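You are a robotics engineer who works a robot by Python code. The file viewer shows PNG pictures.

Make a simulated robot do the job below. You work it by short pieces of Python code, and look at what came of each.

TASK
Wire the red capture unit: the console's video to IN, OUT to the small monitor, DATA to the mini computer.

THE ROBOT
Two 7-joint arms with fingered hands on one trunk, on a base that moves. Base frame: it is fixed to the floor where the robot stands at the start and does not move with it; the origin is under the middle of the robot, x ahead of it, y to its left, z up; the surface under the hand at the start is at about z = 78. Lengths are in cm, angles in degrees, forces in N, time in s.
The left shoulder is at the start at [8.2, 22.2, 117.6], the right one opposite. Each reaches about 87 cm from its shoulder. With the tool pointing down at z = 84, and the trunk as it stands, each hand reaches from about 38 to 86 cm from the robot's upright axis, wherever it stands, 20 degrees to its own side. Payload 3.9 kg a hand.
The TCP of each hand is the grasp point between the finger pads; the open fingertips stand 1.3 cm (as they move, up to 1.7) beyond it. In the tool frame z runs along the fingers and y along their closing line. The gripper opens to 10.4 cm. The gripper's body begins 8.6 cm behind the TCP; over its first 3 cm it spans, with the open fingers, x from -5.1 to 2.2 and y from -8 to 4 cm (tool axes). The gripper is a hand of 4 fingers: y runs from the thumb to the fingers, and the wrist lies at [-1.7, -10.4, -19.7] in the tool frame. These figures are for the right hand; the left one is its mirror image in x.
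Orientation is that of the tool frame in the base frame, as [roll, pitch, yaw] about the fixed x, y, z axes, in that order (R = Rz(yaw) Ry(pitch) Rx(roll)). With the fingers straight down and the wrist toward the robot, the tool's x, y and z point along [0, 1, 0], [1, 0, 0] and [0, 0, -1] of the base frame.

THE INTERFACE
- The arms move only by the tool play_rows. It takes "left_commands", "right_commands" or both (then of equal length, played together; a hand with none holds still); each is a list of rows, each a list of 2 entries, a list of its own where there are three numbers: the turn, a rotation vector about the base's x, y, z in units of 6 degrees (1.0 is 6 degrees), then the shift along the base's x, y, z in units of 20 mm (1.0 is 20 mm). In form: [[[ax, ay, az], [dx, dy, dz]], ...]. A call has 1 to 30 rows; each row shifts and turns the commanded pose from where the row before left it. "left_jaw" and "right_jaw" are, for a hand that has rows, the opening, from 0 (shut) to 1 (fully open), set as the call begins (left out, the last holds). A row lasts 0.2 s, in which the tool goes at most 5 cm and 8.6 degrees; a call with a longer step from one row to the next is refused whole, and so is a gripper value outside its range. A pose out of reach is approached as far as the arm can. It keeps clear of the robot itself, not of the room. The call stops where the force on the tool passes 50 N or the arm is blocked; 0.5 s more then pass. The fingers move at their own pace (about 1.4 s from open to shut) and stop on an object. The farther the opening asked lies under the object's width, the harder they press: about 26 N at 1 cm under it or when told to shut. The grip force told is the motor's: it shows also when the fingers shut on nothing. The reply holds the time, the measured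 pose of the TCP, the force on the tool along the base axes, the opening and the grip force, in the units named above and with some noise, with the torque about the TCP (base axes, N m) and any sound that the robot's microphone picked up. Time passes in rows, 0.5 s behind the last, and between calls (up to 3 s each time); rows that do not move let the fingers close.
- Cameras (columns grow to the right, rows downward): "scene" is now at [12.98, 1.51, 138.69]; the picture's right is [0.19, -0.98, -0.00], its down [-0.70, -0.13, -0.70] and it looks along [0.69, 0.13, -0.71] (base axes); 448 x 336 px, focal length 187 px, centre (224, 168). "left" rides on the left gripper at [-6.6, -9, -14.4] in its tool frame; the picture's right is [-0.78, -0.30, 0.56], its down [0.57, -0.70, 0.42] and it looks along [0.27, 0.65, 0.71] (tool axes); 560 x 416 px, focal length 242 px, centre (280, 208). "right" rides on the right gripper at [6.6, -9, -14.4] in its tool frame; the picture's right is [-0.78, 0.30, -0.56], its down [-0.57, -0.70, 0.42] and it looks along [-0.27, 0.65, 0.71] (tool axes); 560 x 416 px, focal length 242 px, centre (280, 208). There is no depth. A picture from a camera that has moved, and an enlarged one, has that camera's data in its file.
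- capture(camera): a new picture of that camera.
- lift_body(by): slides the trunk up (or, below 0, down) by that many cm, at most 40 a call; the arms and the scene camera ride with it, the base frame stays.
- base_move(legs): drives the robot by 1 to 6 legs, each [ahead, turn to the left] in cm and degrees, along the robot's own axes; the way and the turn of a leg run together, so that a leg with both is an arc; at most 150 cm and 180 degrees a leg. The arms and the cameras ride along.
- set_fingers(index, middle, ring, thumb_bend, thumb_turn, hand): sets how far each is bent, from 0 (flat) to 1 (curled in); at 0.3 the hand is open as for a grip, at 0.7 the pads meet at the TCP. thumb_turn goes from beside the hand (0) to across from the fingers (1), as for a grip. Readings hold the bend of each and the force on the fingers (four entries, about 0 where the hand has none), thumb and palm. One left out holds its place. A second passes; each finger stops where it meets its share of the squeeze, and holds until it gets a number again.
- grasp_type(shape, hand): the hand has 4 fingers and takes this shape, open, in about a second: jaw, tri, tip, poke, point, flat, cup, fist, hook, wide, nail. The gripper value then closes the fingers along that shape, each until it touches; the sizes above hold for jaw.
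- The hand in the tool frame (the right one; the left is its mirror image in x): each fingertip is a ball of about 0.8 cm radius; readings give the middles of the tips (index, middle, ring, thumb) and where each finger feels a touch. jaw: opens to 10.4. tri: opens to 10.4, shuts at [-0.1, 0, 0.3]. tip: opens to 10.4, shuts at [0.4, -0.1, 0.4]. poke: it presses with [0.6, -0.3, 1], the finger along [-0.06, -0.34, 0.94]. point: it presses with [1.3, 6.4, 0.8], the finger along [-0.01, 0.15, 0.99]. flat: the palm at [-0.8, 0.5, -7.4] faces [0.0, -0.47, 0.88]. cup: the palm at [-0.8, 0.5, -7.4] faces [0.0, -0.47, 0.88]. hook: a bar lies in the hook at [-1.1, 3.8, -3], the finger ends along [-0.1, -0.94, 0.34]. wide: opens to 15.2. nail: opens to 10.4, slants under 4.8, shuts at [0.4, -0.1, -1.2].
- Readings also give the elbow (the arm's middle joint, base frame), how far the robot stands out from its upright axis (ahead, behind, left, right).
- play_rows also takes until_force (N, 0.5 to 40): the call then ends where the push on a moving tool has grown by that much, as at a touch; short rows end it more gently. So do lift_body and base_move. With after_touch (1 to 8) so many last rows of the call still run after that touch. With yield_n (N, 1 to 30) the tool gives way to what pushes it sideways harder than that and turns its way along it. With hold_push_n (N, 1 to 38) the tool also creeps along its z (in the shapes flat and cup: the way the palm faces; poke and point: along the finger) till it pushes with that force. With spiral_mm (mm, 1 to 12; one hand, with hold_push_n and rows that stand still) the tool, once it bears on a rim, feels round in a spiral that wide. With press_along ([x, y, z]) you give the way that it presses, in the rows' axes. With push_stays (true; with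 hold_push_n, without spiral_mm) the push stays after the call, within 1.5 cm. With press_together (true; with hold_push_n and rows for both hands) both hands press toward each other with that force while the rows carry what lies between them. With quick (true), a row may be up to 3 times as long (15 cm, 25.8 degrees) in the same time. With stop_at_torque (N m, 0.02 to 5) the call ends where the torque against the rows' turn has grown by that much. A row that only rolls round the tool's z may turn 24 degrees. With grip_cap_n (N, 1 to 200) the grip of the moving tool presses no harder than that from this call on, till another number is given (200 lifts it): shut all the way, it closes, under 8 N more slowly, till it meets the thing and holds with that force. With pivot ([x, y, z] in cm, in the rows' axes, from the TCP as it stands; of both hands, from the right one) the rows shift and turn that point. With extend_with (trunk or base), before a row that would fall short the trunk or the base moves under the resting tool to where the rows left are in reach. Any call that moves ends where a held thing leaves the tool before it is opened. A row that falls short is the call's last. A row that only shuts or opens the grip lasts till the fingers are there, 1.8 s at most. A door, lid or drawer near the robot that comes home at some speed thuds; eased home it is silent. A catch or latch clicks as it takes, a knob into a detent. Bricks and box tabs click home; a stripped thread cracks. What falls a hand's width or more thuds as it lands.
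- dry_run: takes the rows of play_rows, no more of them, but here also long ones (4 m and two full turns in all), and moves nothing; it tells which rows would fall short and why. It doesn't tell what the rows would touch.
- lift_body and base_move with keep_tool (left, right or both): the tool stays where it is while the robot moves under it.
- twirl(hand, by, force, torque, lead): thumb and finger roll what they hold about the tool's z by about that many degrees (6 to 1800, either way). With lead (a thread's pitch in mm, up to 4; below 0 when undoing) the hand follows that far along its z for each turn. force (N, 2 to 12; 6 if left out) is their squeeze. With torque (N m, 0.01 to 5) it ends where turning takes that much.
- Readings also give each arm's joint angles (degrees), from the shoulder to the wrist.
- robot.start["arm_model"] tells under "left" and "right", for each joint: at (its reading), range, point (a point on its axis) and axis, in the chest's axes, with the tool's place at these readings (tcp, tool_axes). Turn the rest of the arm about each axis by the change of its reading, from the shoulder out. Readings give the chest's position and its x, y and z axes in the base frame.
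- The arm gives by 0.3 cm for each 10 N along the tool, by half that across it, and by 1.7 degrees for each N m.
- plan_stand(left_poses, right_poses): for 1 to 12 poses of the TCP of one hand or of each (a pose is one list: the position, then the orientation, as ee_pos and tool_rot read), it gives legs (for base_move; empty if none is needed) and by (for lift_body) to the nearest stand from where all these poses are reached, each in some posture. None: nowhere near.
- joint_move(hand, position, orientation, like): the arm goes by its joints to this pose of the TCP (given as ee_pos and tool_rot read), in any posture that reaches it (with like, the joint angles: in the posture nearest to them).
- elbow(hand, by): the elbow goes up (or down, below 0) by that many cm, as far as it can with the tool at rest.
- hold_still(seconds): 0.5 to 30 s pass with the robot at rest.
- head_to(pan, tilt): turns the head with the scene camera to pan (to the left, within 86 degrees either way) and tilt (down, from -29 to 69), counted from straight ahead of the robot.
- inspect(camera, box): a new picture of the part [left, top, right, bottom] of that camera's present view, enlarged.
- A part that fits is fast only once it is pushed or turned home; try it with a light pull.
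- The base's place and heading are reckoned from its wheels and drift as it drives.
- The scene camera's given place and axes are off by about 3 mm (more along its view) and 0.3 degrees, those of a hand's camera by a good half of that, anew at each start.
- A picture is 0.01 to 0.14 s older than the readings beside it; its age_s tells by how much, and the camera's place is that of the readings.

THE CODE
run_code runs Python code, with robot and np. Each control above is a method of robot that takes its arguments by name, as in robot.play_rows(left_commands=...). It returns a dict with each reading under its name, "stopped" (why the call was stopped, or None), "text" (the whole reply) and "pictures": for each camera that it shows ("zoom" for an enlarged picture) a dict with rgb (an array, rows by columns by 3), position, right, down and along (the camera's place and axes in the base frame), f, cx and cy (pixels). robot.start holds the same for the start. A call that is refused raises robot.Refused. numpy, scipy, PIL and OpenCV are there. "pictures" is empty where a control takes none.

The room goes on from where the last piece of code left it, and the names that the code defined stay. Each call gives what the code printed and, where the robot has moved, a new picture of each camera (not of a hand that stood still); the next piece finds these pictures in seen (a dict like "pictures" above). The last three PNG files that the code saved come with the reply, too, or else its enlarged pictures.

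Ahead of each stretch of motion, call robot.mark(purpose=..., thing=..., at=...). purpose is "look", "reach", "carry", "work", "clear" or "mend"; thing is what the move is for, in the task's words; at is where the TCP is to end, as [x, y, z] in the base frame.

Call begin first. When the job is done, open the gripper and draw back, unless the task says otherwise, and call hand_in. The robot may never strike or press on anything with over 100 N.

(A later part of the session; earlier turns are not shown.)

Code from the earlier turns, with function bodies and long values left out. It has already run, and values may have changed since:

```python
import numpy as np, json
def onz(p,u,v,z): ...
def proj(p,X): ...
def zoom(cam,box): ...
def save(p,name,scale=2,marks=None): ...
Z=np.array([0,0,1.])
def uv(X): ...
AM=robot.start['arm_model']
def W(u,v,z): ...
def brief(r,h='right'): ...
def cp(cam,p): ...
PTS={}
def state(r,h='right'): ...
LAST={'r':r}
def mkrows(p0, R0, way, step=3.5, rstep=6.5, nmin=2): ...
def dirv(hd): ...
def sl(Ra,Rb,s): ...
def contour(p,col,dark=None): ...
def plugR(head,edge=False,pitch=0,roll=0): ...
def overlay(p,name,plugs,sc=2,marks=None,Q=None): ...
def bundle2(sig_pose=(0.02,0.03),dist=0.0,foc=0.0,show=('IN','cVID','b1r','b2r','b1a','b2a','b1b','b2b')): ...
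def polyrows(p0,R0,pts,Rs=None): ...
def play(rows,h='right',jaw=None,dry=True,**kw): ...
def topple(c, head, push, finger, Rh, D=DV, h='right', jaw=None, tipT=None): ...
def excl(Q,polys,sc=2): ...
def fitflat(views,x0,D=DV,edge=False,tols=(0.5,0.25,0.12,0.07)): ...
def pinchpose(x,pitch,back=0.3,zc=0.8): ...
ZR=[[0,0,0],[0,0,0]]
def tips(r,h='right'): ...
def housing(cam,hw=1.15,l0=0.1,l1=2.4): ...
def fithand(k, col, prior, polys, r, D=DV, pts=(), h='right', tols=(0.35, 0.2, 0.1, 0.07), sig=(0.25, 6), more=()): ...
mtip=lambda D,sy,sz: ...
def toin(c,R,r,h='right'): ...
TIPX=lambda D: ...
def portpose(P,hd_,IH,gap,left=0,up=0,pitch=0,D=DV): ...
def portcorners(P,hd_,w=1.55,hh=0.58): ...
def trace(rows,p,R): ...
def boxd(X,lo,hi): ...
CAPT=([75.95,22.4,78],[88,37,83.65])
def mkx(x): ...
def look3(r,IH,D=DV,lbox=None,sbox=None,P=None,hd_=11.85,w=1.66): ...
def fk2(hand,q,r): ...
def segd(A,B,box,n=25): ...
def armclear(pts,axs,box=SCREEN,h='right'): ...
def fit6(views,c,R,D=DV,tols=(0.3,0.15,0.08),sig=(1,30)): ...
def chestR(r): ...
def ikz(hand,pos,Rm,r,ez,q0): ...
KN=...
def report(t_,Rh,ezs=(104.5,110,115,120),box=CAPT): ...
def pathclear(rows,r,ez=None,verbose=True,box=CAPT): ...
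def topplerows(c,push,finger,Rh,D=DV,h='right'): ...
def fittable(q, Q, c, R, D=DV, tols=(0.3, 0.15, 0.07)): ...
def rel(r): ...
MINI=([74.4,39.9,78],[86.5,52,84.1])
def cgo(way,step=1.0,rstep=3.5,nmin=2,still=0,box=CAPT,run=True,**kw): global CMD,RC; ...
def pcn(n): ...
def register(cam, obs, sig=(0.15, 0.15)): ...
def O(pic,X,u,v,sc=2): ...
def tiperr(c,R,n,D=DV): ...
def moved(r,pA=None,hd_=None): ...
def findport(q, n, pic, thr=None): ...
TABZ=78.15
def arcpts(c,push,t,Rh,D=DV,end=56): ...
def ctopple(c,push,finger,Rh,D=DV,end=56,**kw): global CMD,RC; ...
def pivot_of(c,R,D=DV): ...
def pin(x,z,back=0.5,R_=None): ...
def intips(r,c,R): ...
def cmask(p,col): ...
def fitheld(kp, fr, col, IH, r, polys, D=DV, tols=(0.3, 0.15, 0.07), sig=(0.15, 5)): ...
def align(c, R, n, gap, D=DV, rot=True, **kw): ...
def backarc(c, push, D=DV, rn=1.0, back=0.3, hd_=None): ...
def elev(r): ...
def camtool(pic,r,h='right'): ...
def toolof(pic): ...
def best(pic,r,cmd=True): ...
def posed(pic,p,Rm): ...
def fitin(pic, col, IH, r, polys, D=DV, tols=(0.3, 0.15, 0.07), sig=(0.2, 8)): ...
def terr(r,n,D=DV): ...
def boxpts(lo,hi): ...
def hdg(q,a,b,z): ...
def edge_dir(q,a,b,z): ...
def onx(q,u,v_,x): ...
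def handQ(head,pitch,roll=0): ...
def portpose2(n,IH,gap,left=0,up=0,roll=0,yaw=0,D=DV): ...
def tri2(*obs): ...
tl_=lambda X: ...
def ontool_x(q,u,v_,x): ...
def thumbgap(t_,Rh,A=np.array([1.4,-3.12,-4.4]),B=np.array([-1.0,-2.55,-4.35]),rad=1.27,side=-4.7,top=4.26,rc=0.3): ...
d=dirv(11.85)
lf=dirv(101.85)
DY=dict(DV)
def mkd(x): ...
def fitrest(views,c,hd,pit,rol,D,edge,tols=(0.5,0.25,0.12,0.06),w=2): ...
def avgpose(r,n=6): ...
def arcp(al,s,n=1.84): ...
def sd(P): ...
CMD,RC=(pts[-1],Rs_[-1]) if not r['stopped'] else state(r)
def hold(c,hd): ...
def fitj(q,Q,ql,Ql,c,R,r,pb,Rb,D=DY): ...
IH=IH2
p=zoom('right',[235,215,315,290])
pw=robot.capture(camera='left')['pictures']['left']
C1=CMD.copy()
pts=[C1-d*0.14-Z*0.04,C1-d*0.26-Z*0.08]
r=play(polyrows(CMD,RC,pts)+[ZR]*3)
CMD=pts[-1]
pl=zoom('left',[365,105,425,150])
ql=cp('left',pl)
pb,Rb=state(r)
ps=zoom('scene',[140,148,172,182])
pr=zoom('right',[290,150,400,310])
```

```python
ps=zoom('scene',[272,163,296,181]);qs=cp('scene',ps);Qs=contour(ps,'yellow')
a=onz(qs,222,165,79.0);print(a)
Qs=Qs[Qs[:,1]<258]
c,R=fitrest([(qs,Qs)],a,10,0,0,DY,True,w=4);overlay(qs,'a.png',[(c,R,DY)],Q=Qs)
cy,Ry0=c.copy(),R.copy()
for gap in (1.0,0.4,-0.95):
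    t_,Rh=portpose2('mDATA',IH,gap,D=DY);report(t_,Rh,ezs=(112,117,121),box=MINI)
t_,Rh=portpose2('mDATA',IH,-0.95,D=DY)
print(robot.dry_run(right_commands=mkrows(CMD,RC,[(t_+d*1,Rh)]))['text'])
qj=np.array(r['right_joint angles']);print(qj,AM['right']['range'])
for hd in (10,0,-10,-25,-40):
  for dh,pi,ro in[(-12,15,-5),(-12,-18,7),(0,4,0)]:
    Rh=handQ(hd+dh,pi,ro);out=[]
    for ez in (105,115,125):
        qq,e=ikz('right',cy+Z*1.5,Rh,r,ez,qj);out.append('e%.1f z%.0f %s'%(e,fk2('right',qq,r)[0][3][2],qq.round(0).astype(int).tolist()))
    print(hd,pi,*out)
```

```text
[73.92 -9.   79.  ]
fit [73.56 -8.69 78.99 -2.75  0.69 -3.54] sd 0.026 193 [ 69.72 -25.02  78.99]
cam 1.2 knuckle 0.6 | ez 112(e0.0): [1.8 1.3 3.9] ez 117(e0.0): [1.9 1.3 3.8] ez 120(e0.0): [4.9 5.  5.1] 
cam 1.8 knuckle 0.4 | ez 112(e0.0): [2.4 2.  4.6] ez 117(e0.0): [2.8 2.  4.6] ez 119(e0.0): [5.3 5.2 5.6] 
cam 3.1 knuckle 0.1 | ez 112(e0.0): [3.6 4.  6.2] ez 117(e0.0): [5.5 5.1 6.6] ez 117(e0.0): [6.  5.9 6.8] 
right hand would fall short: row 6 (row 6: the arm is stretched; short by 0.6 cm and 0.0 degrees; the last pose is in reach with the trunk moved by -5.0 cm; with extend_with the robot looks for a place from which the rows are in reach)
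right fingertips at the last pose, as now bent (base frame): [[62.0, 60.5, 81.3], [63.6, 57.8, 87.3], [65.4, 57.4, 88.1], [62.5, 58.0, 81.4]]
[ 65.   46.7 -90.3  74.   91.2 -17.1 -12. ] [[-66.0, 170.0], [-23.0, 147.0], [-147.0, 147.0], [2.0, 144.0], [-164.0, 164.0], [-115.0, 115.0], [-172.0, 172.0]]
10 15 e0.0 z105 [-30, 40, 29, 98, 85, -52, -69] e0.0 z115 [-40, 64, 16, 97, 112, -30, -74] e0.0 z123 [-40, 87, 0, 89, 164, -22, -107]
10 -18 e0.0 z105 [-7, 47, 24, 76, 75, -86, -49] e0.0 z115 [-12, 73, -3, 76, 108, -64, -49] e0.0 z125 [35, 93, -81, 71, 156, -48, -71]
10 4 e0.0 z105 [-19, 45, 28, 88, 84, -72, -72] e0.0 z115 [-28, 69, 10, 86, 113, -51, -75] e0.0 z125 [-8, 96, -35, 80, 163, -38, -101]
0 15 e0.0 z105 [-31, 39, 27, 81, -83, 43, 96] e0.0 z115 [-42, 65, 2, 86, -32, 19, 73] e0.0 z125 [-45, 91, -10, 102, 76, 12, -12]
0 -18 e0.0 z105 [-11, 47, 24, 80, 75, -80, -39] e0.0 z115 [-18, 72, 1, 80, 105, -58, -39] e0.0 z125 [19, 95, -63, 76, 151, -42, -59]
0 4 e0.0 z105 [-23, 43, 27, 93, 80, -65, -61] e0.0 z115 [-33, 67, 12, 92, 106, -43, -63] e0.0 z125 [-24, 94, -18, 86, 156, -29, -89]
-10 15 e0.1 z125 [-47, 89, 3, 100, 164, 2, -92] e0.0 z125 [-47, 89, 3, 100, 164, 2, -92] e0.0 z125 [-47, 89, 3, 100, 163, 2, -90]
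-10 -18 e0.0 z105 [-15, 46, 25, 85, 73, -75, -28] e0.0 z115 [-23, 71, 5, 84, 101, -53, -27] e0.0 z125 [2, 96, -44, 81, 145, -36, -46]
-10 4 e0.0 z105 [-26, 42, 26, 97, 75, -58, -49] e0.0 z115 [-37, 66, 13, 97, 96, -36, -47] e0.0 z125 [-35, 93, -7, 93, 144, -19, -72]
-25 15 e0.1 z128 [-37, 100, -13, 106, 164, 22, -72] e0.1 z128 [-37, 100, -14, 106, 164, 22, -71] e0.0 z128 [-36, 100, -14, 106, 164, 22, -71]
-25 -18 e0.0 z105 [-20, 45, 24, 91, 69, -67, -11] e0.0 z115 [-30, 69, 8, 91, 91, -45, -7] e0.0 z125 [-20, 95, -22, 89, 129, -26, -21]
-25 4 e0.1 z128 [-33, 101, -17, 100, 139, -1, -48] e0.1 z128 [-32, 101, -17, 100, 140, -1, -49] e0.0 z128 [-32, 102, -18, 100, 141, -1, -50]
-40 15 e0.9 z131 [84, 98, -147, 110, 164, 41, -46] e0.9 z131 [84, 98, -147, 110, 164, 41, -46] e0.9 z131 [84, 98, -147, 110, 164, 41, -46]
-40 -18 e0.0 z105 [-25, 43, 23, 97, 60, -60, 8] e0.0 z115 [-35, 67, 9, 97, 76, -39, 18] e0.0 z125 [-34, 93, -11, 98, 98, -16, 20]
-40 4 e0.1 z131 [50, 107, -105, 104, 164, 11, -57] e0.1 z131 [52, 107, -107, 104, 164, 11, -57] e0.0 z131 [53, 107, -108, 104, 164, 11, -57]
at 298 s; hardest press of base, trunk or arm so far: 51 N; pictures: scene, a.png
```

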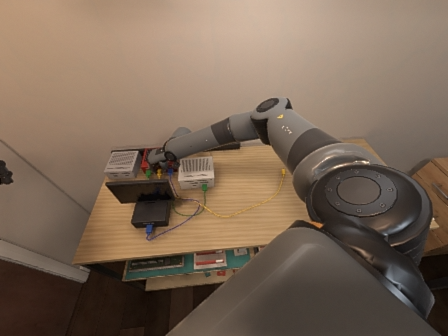

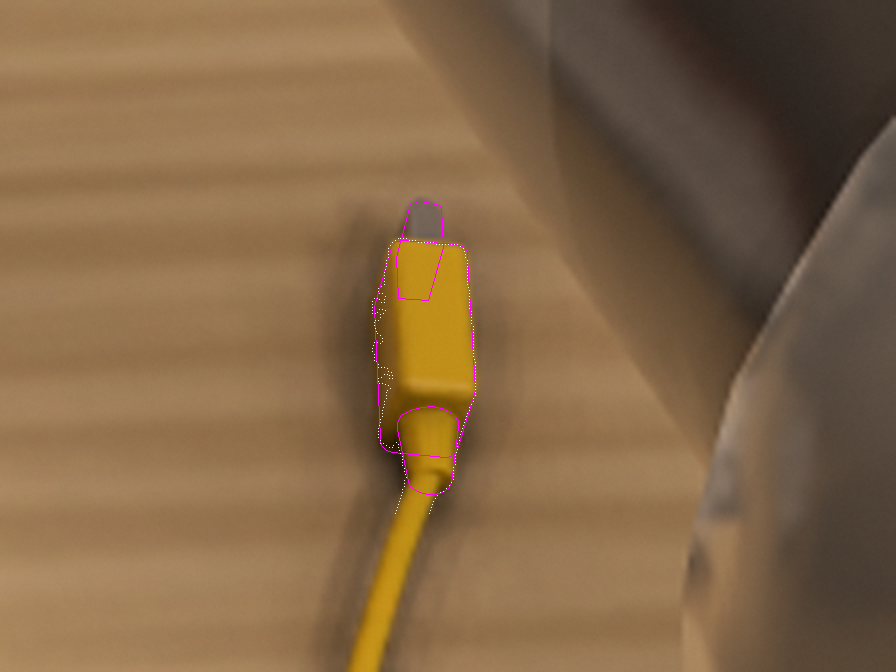

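```python
hy=-2.5;dy=dirv(hy);ly=dirv(hy+90);o0=np.array([cy[0],cy[1],TABZ]);M=np.array([dy,ly,Z]);push=ly
tt=np.array([0.02,-1.92,0.27]);base=o0+push*DY['T']/2
Rs=handQ(hy-12,15,-5);th=base-dy*0.55+push*(-2.65)+Z*3.4-Rs@tt
tr=CMD+d*0.25+lf*0.4
way=[(tr+Z*4.0-d*0.15,RC),(W(72.5,26,90),RC),(W(72,10,91),sl(RC,Rs,0.3)),(W(70.5,-12,89),sl(RC,Rs,0.75)),(th+Z*2.5+ly*1.5,Rs),(th,Rs)]
rows=polyrows(CMD,RC,[tr])+[ZR]+mkrows(tr,RC,way,3.6,7)
o=pathclear(rows,LAST['r'],box=CAPT);print(len(rows))
print(robot.dry_run(right_commands=rows)['text'])
```

```text
u v z cam knuckle forearm disc wrist
[[ 74.9  29.4  81.5   5.3   0.4   6.4   5.6   8.3]
 [ 74.9  29.4  81.5   5.3   0.4   6.4   5.6   8.3]
 [ 74.8  29.4  82.8   5.3   1.7   6.7   5.9   8.5]
 [ 74.7  29.4  85.4   5.5   4.2   7.6   6.8   9.2]
 [ 73.7  28.   88.6   6.2   7.5   9.1   8.3  10.4]
 [ 72.8  25.3  90.    7.3   9.   10.4   9.7  11.5]
 [ 72.5  22.2  90.4   8.8   9.5  11.6  10.9  12.6]
 [ 72.5  18.6  90.7  11.2  10.1  13.7  13.1  14.6]
 [ 72.5  14.8  90.8  14.1  11.3  16.3  15.8  17. ]
 [ 72.5  11.   90.9  17.   13.3  18.9  18.4  19.6]
 [ 72.3   7.5  90.9  19.7  15.8  21.4  20.8  22.1]
 [ 72.1   4.   90.7  22.5  18.6  23.9  23.3  24.6]
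 [ 71.8   0.5  90.5  25.2  21.6  26.4  25.8  27.2]
 [ 71.5  -3.   90.1  28.   24.7  29.   28.2  29.8]
 [ 71.3  -6.5  89.7  30.8  27.8  31.5  30.6  32.4]
 [ 71.1  -9.9  89.2  33.5  31.   33.9  33.   35. ]
 [ 70.9 -13.4  88.7  36.2  34.3  36.3  35.4  37.6]
 [ 71.  -17.   87.8  39.2  37.7  39.   38.   40.4]
 [ 71.  -20.6  86.6  42.1  41.   41.5  40.6  43.1]
 [ 70.8 -23.5  85.1  44.4  43.8  43.5  42.6  45.2]
 [ 70.5 -25.   83.3  45.7  45.2  44.6  43.8  46.4]
 [ 70.3 -25.5  82.1  46.3  45.7  45.   44.3  46.9]]
22
every row is in reach
right fingertips at the last pose, as now bent (base frame): [[74.3, -7.1, 81.8], [73.1, -10.1, 87.8], [74.3, -11.4, 88.8], [73.5, -9.6, 81.8]]
at 298 s; hardest press of base, trunk or arm so far: 51 N; pictures: scene
```

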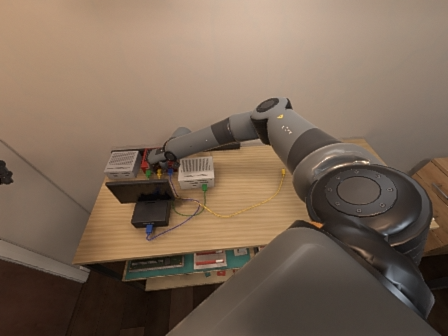

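```python
robot.mark(purpose='reach',thing='last yellow data plug (letting go of the seated one on the way)',at=list(map(float,th)))
r=play(rows,jaw=0.27,grip_cap_n=26);CMD,RC=th,Rs
print(r['right_elbow'],r['right_joint angles'],r['right_fingertips'],[l for l in r['text'].split('\n') if any(w in l for w in('lean','heard','hardest','short'))])
p=zoom('right',[200,200,320,310]);pb,Rb=best(p,r);q=posed(p,pb,Rb)
overlay(q,'a.png',[(cy,Ry0,DY)],Q=contour(p,'yellow'))
pz=zoom('left',[360,100,450,170]);save(pz,'b.png',2)
```

```text
t 303.4 stopped None pos [73.9, -9.01, 82.02] rot [169.1, 12.6, 146.5] F [0.2, 0.4, -1.4] T [0.02, -0.03, 0.02] w 2.55 g 0.1
[37.99, -30.76, 118.71] [-46.6, 71.9, 0.2, 92.5, -7.2, 11.5, 57.1] [[0.92, 2.17, 0.5], [-1.13, -0.23, -4.6], [-2.94, -0.7, -5.4], [0.05, -2.34, 0.33]] ['hardest press of base, trunk or arm so far: 51 N']
at 303 s; hardest press of base, trunk or arm so far: 51 N; pictures: scene, right, a.png, b.png
```

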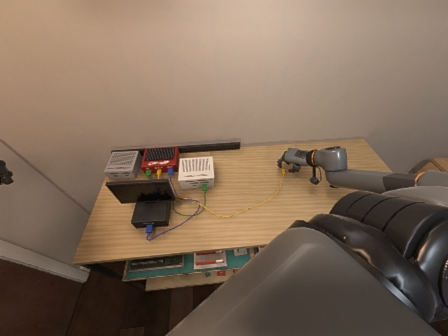

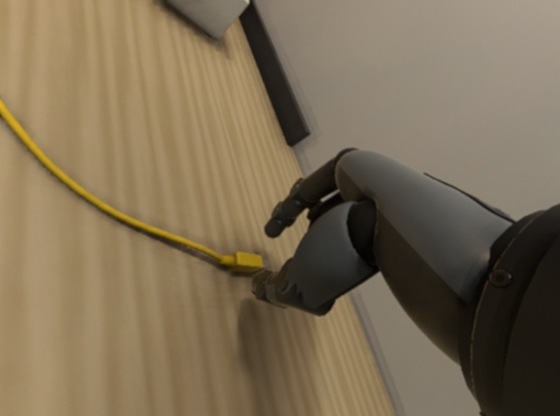

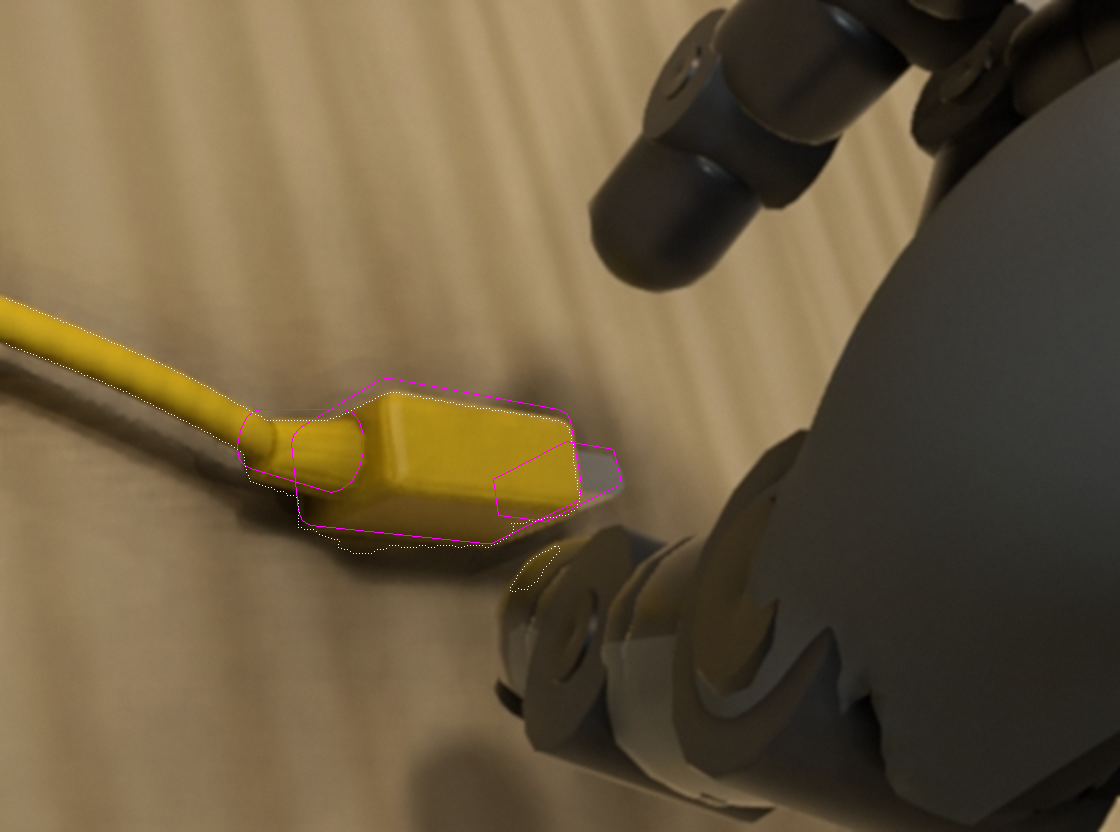

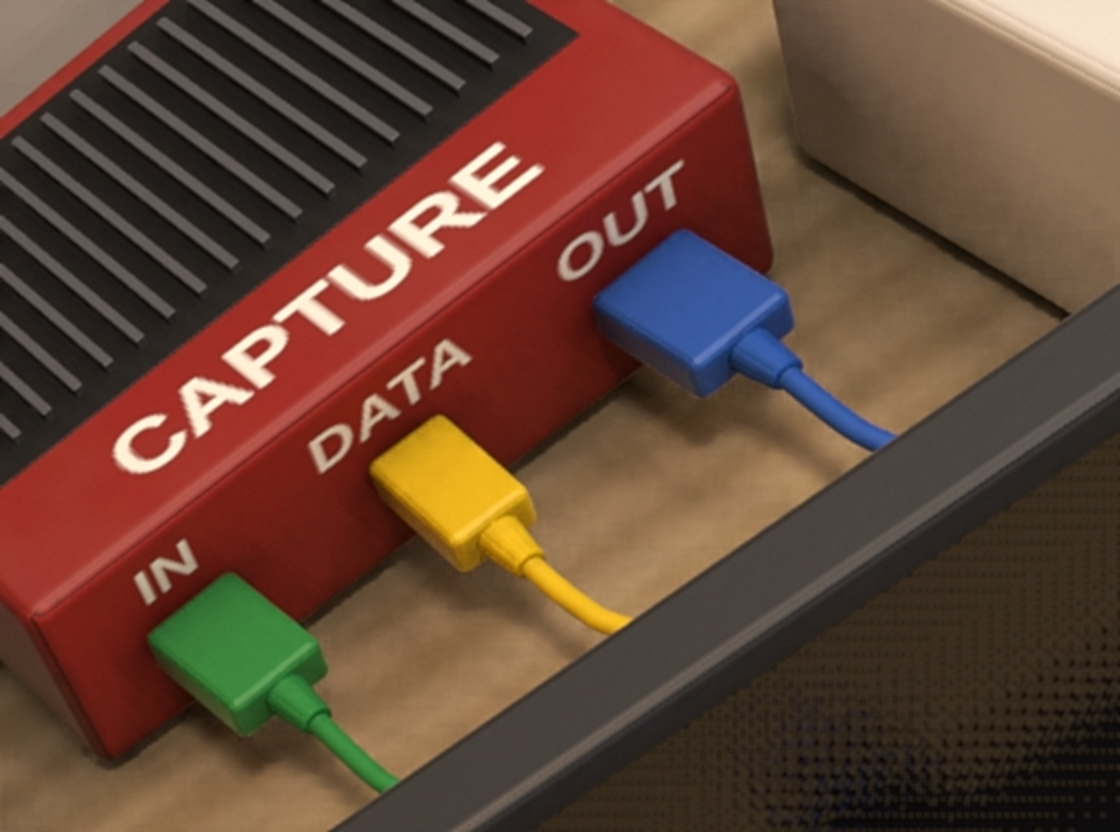

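```python
Q=excl(contour(p,'yellow'),[[(0,0),(270,0),(270,415),(245,470),(150,600),(0,600)],[(290,515),(500,535),(600,520),(600,620),(290,620)]])
c,R=fitrest([(q,Q),(qs,Qs)],cy,hy,0,0,DY,True,w=0.2,tols=(0.3,0.15,0.08))
c,R=fitrest([(q,Q)],cy,hy,0,0,DY,True,w=2,tols=(0.3,0.15,0.08));overlay(q,'a.png',[(c,R,DY)],Q=Q)
print(CMD-pb)
robot.mark(purpose='reach',thing='last yellow data plug',at=list(map(float,th-Z*2)))
r=robot.set_fingers(index=0.63,middle=0.742,thumb_bend=0.625,hand='right');LAST['r']=r;print(r['right_bend'],r['right_fingertips'])
```

```text
fit [73.71 -8.74 78.81 -2.55  0.77 -3.  ] sd 0.025 366 [ 69.85 -25.1   78.81]
fit [73.52 -8.77 79.   -0.43 -1.99  2.47] sd 0.020 179 [ 69.66 -25.09  79.  ]
[-0.09 -0.13  0.06]
[0.63, 0.86, 0.95, 0.63, 1.0] [[0.82, 1.73, 0.32], [-1.07, -0.63, -3.11], [-2.94, -0.7, -5.4], [0.09, -1.95, 0.3]]
at 305 s; hardest press of base, trunk or arm so far: 51 N; pictures: scene, right, a.png
```

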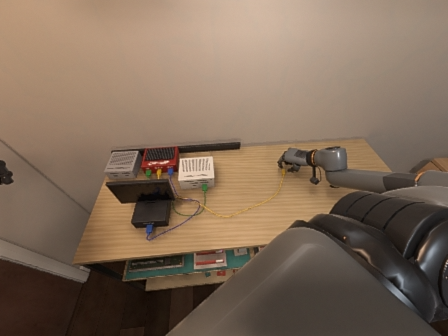

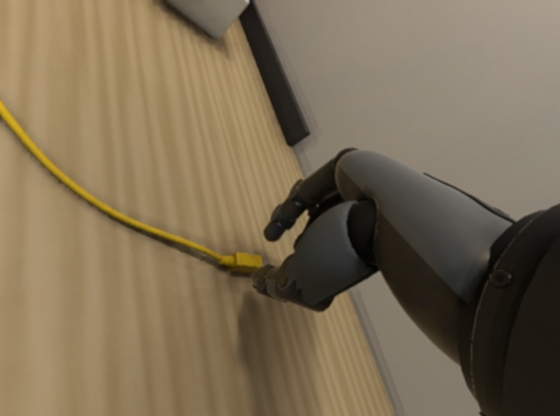

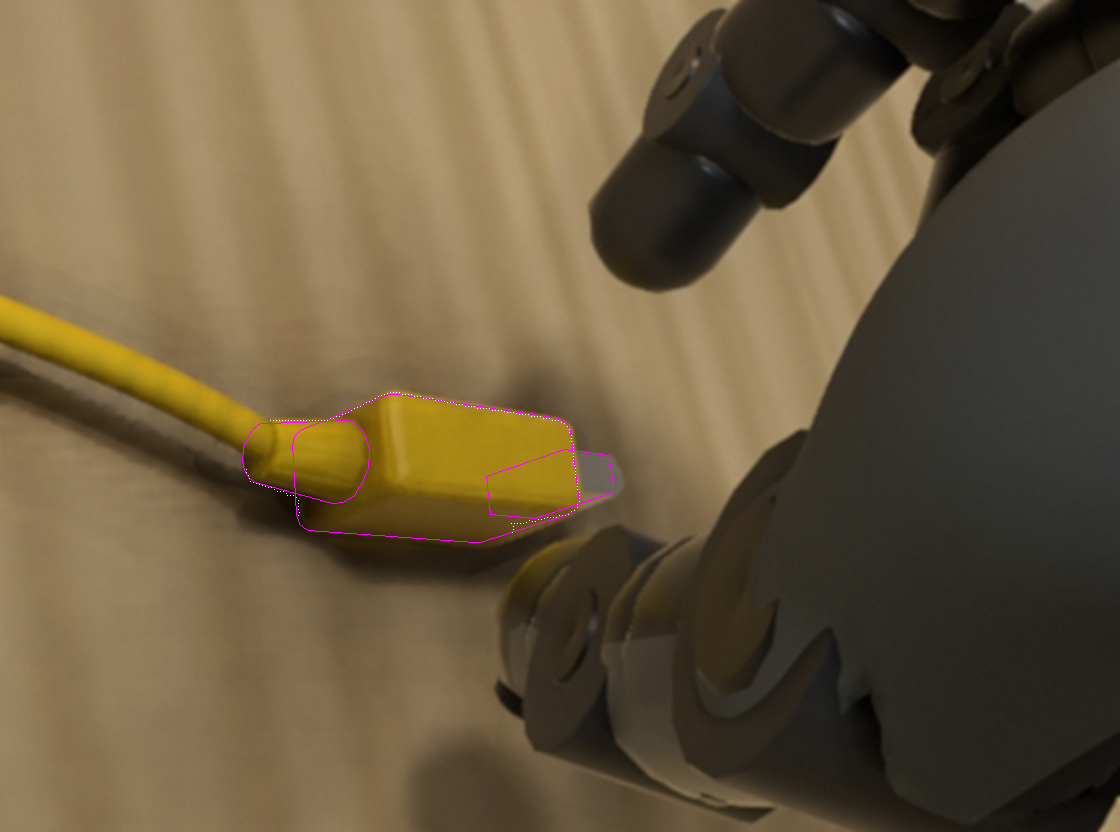

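```python
hy=-1.0;dy=dirv(hy);ly=dirv(hy+90);o0=np.array([73.58,-8.76,TABZ]);M=np.array([dy,ly,Z]);push=ly
base=o0+push*DY['T']/2+np.array([-0.06,-0.11,0])
tt=np.array([0.02,-1.93,0.28]);tm=np.array([-1.08,-0.08,-0.38])
path=[((-2.62,3.0),15,-5),((-2.6,2.5),15,-5),((-2.55,2.0),15,-5),((-2.45,1.6),15,-5),((-2.2,1.35),15,-5),(arcp(0,1.3),14,-5),(arcp(14,1.3),12,-4),(arcp(28,1.28),8,-2),(arcp(42,1.24),2,0),(arcp(56,1.18,1.87),-4,2),(arcp(70,1.05,1.93),-10,4),((0.48,2.1),-15,6),((0.42,2.08),-18,7)]
Rs_=[handQ(hy-12,pi,ro) for _,pi,ro in path];pts=[base-dy*0.55+push*a+Z*b-R_@tt for ((a,b),pi,ro),R_ in zip(path,Rs_)]
rows=polyrows(CMD,RC,pts,Rs_)
robot.mark(purpose='work',thing='lay the last yellow data plug flat and pin it',at=list(map(float,pts[-1])))
r=play(rows,until_force=5)
CMD,RC=(pts[-1],Rs_[-1]) if not r['stopped'] else state(r)
print(r['right_finger forces'],r['right_fingertips'],r.get('right_touch'),r['right_joint angles'])
p=zoom('right',[225,225,315,305]);pb,Rb=best(p,r);q=posed(p,pb,Rb)
cf=o0+push*1.33+Z*0.53
overlay(q,'a.png',[(cf,plugR(hy),DY)],marks=[pb+Rb@np.array(t) for t in r['right_fingertips']],Q=contour(p,'yellow'))
qs=cp('scene',robot.capture(camera='scene')['pictures']['scene']);u0,v0=proj(qs,cf)
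ps=zoom('scene',[u0-12,v0-10,u0+12,v0+8]);overlay(cp('scene',ps),'b.png',[(cf,plugR(hy),DY)])
```

```text
t 307.7 stopped None pos [74.02, -6.18, 80.12] rot [-168.6, -15.3, 146.7] F [0.1, 0.4, -0.9] T [-0.02, -0.03, -0.02] w 2.18 g 0.1
[0.1, 0.0, 0.1, 0.0, 0.0, 0.0] [[0.82, 1.73, 0.32], [-1.13, -0.03, -0.4], [-2.94, -0.7, -5.4], [0.09, -1.95, 0.3]] None [6.3, 89.2, -58.7, 66.2, -19.3, 43.3, 104.9]
at 308 s; hardest press of base, trunk or arm so far: 51 N; pictures: scene, right, a.png, b.png
```

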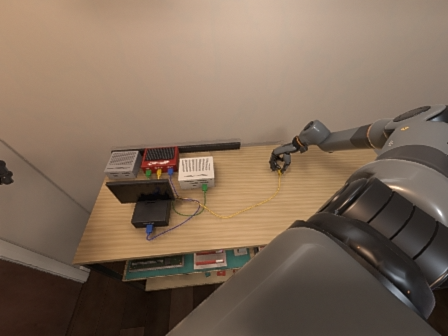

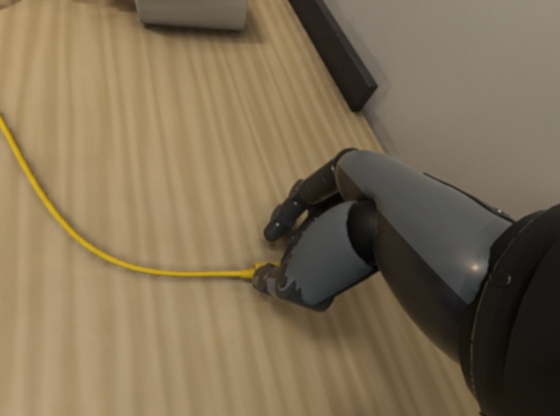

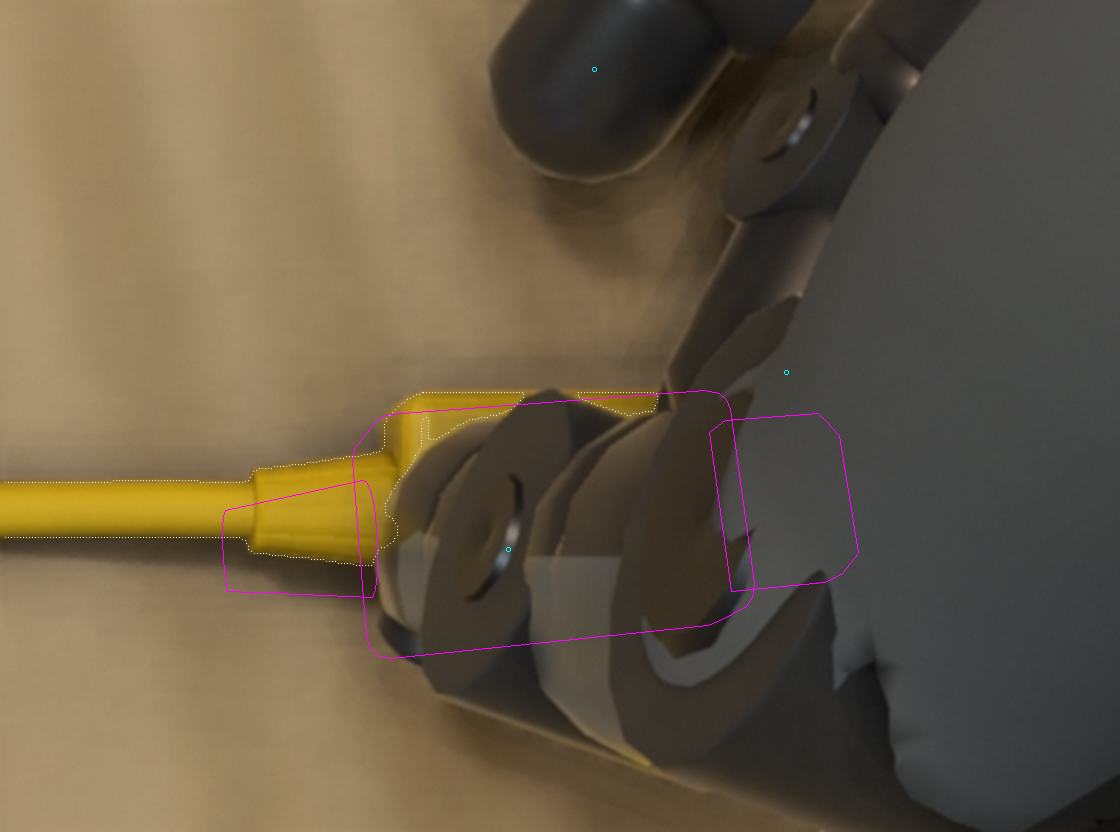

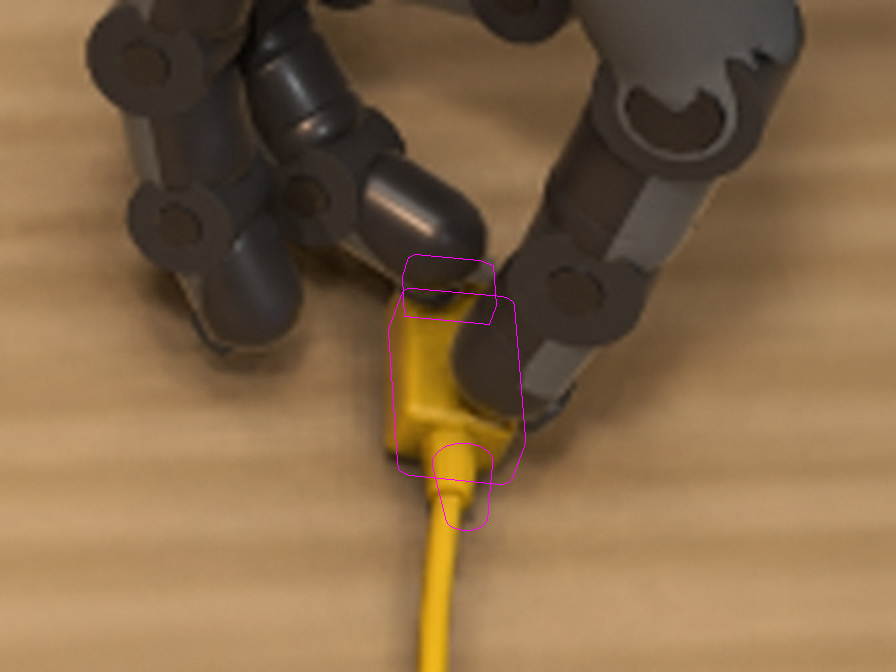

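```python
qs=cp('scene',ps)
Qa=np.array([(258,470),(290,466),(330,461),(370,454),(385,425),(395,406),(420,393),(460,393),(500,393),(600,393),(650,394),(250,552),(290,556),(330,560),(365,564)],float)/2
Qb=np.array([(387,320),(387,360),(387,400),(388,440),(392,455),(410,458),(490,467),(507,466),(513,445),(428,485),(432,498),(470,498),(476,475)],float)/2
c,R=fitrest([(q,Qa),(qs,Qb)],cf+dy*0.22+ly*0.12,-5,0,5,DY,False,w=1,tols=(0.3,0.15,0.1))
overlay(q,'a.png',[(c,R,DY)],Q=Qa);overlay(qs,'b.png',[(c,R,DY)],Q=Qb)
print(CMD-pb,[R.T@(pb+Rb@np.array(t)-c) for t in r['right_fingertips']])
```

```text
fit [73.78 -7.37 78.75 -5.   -2.19  3.69] sd 0.026 29 [ 70.23 -23.77  78.75]
[ 0.02 -0.08  0.02] [array([0.04, 3.14, 0.75]), array([1.17, 0.77, 1.44]), array([ 3.86, -0.11,  6.  ]), array([-0.89, -0.42,  1.46])]
at 308 s; hardest press of base, trunk or arm so far: 51 N; pictures: a.png, b.png
```

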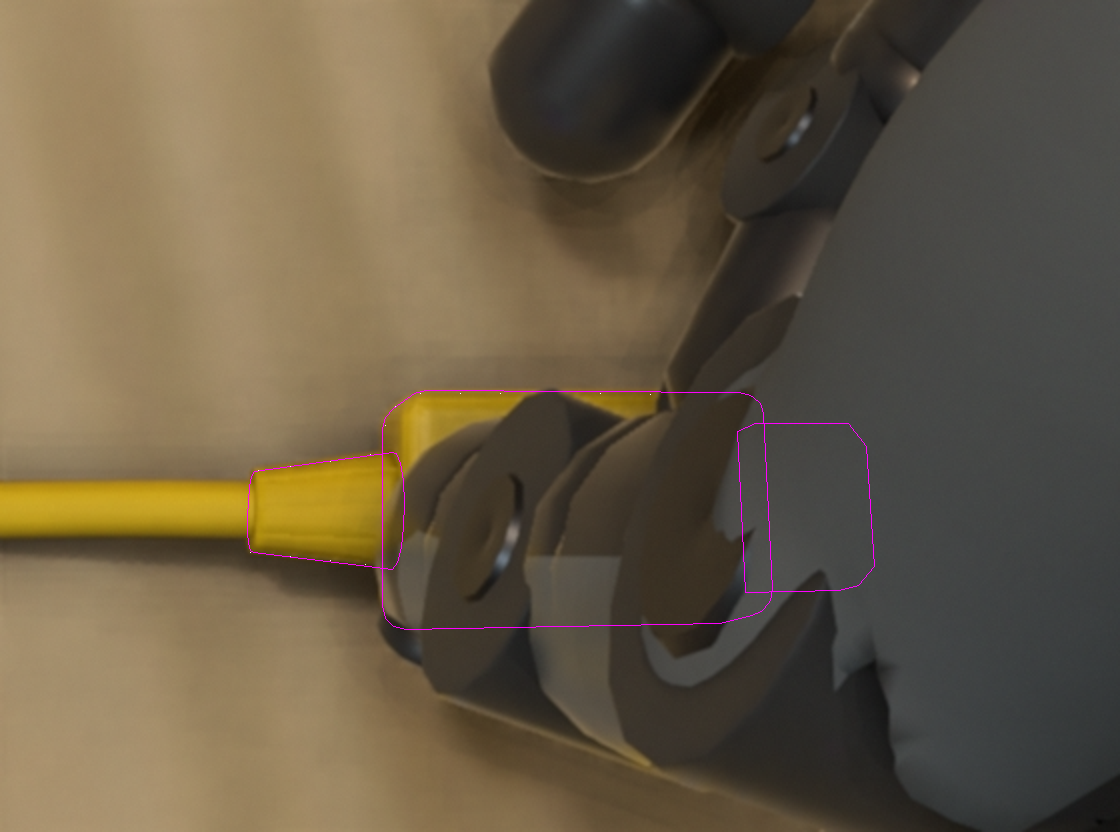

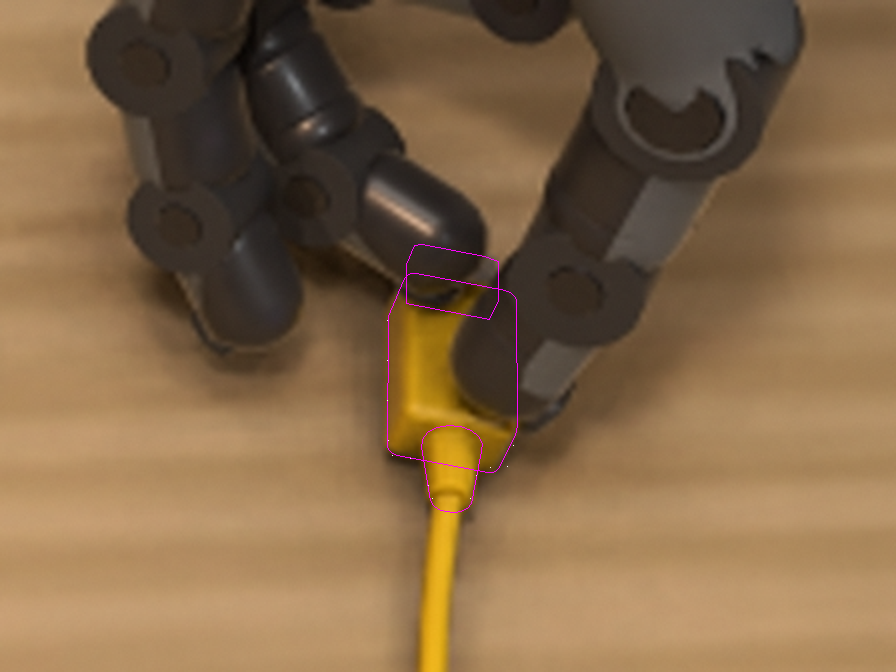

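```python
hy=-5.0;dy=dirv(hy);ly=dirv(hy+90);M=np.array([dy,ly,Z]);cf=np.array([c[0],c[1],TABZ+0.53])
b5=np.array([c[0],c[1],TABZ])-ly*0.78+np.array([0.0,-0.09,0])
tm=np.array([-1.11,-0.03,-0.37])
print('now',M@(CMD+RC@tm-b5))
path=[((1.12,1.15,2.08),-7.5,-18,7),((1.05,0.85,2.07),-6,-17,7),((1.0,0.6,2.06),-4,-15,6),((1.0,0.42,2.04),-2,-11,4),((1.0,0.36,2.0),0,-5,2.5),((1.0,0.36,1.96),0,1,1),((1.0,0.36,1.9),0,6,0),((1.0,0.36,1.78),0,6,0)]
Rs_=[handQ(hy+dh,pi,ro) for _,dh,pi,ro in path];pts=[b5+M.T@np.array(x)-R_@tm for (x,_,_,_),R_ in zip(path,Rs_)]
robot.mark(purpose='reach',thing='last yellow data plug, straddle it while pinned',at=list(map(float,pts[-1])))
r=play(polyrows(CMD,RC,pts,Rs_),until_force=5,grip_cap_n=16)
CMD,RC=(pts[-1],Rs_[-1]) if not r['stopped'] else state(r)
print(r['right_finger forces'],r['right_fingertips'],r.get('right_touch'))
p=zoom('right',[235,215,315,290]);pb,Rb=best(p,r);q=posed(p,pb,Rb)
overlay(q,'a.png',[(cf,plugR(hy),DY)],marks=[pb+Rb@np.array(t) for t in r['right_fingertips']],Q=contour(p,'yellow'))
qs=cp('scene',robot.capture(camera='scene')['pictures']['scene']);u0,v0=proj(qs,cf)
ps=zoom('scene',[u0-12,v0-10,u0+12,v0+8]);overlay(cp('scene',ps),'b.png',[(cf,plugR(hy),DY)])
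print([M@(pb+Rb@np.array(t)-cf) for t in r['right_fingertips']])
```

```text
now [1.22 1.47 2.04]
t 310.0 stopped None pos [73.96, -7.53, 79.53] rot [177.1, 5.3, 157.4] F [-1.8, -1.6, 2.1] T [-0.04, 0.06, -0.01] w 2.19 g 1.1
[0.1, 0.3, 0.0, 0.0, 1.6, 0.0] [[0.82, 1.73, 0.32], [-1.08, -0.01, -0.32], [-2.94, -0.7, -5.4], [0.09, -1.95, 0.3]] [None, [-0.65, -0.43, 0.36], None, [0.52, -2.28, 1.32]]
[array([-0.16,  1.78,  0.52]), array([ 1.07, -0.46,  1.24]), array([ 2.1 , -1.79,  6.43]), array([-0.55, -1.95,  0.42])]
at 310 s; hardest press of base, trunk or arm so far: 51 N; pictures: scene, right, a.png, b.png
```

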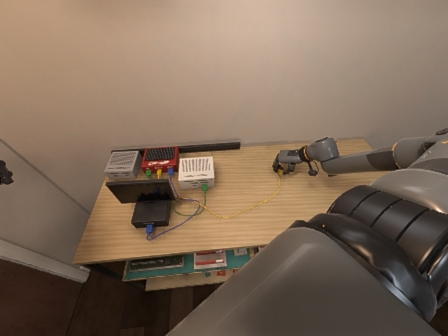

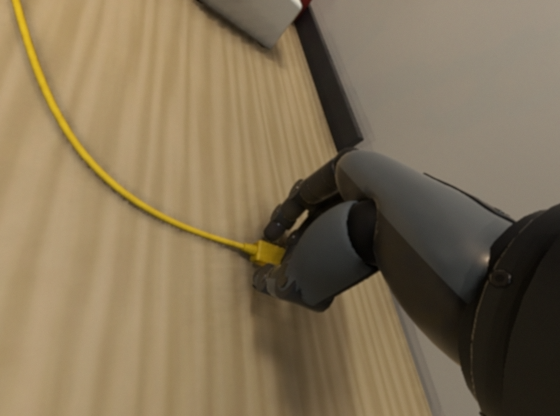

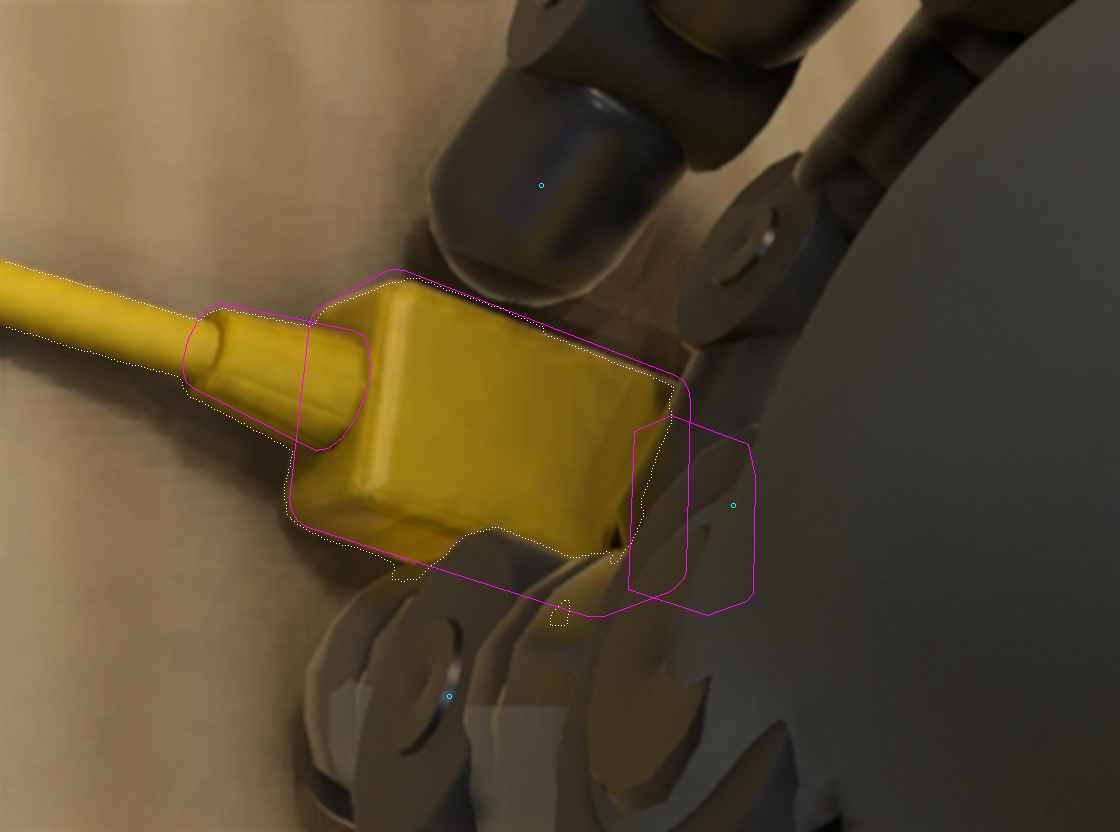

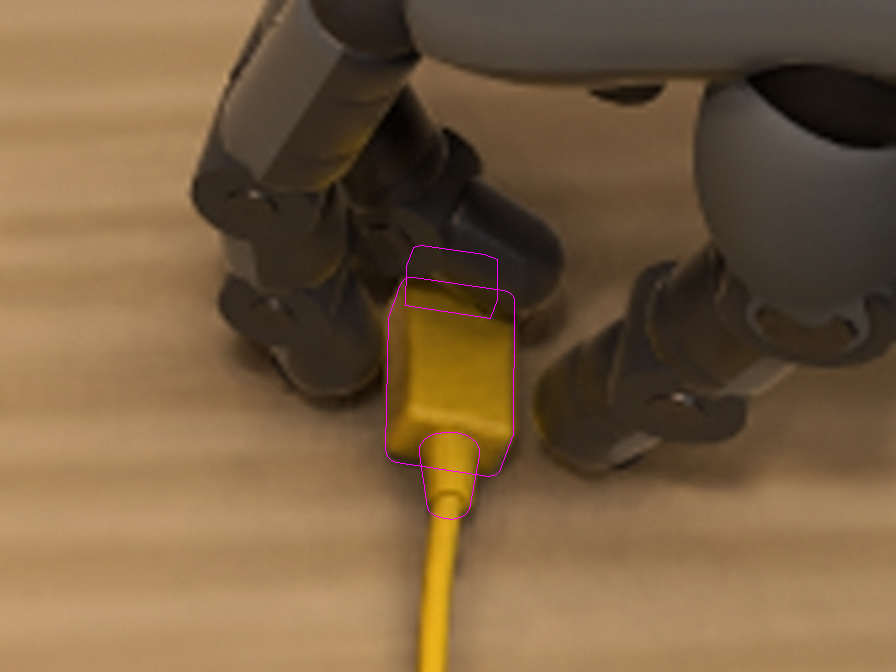

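```python
t1=CMD-Z*0.15
robot.mark(purpose='reach',thing='last yellow data plug, pinch across its width',at=list(map(float,t1)))
r=play(polyrows(CMD,RC,[t1]));CMD=t1
print(r['right_finger forces'])
r=robot.set_fingers(index=0.72,thumb_bend=0.72,hand='right');LAST['r']=r;brief(r);print(r['right_bend'],r['right_finger forces'],r['right_fingertips'],r.get('right_touch'))
p=zoom('right',[235,215,315,290]);pb,Rb=best(p,r);q=posed(p,pb,Rb)
overlay(q,'a.png',[(cf,plugR(hy),DY)],Q=contour(p,'yellow'))
ps=zoom('scene',[u0-12,v0-10,u0+12,v0+8]);overlay(cp('scene',ps),'b.png',[(cf,plugR(hy),DY)])
```

```text
t 310.6 stopped None pos [73.95, -7.3, 79.38] rot [177.1, 5.3, 157.4] F [0.2, 0.3, 4.1] T [-0.1, 0.01, 0.01] w 2.39 g 2.2
[0.0, 2.1, 0.1, 0.0, 2.6, 0.0]
t 311.9 stopped None pos [73.82, -7.39, 79.64] rot [177.2, 5.2, 157.5] F [0.7, 1.1, 7.2] T [-0.1, 0.07, -0.03] w 1.46 g 5.1
[0.67, 0.74, 0.95, 0.7, 1.0] [2.1, 0.1, 0.0, 0.0, 7.9, 0.1] [[0.8, 1.2, 0.34], [-1.11, 0.0, -0.46], [-2.94, -0.7, -5.4], [0.06, -1.73, 0.51]] [[0.61, 0.55, 0.43], None, None, [0.38, -1.87, 1.2]]
at 312 s; hardest press of base, trunk or arm so far: 51 N; pictures: scene, right, a.png, b.png
```

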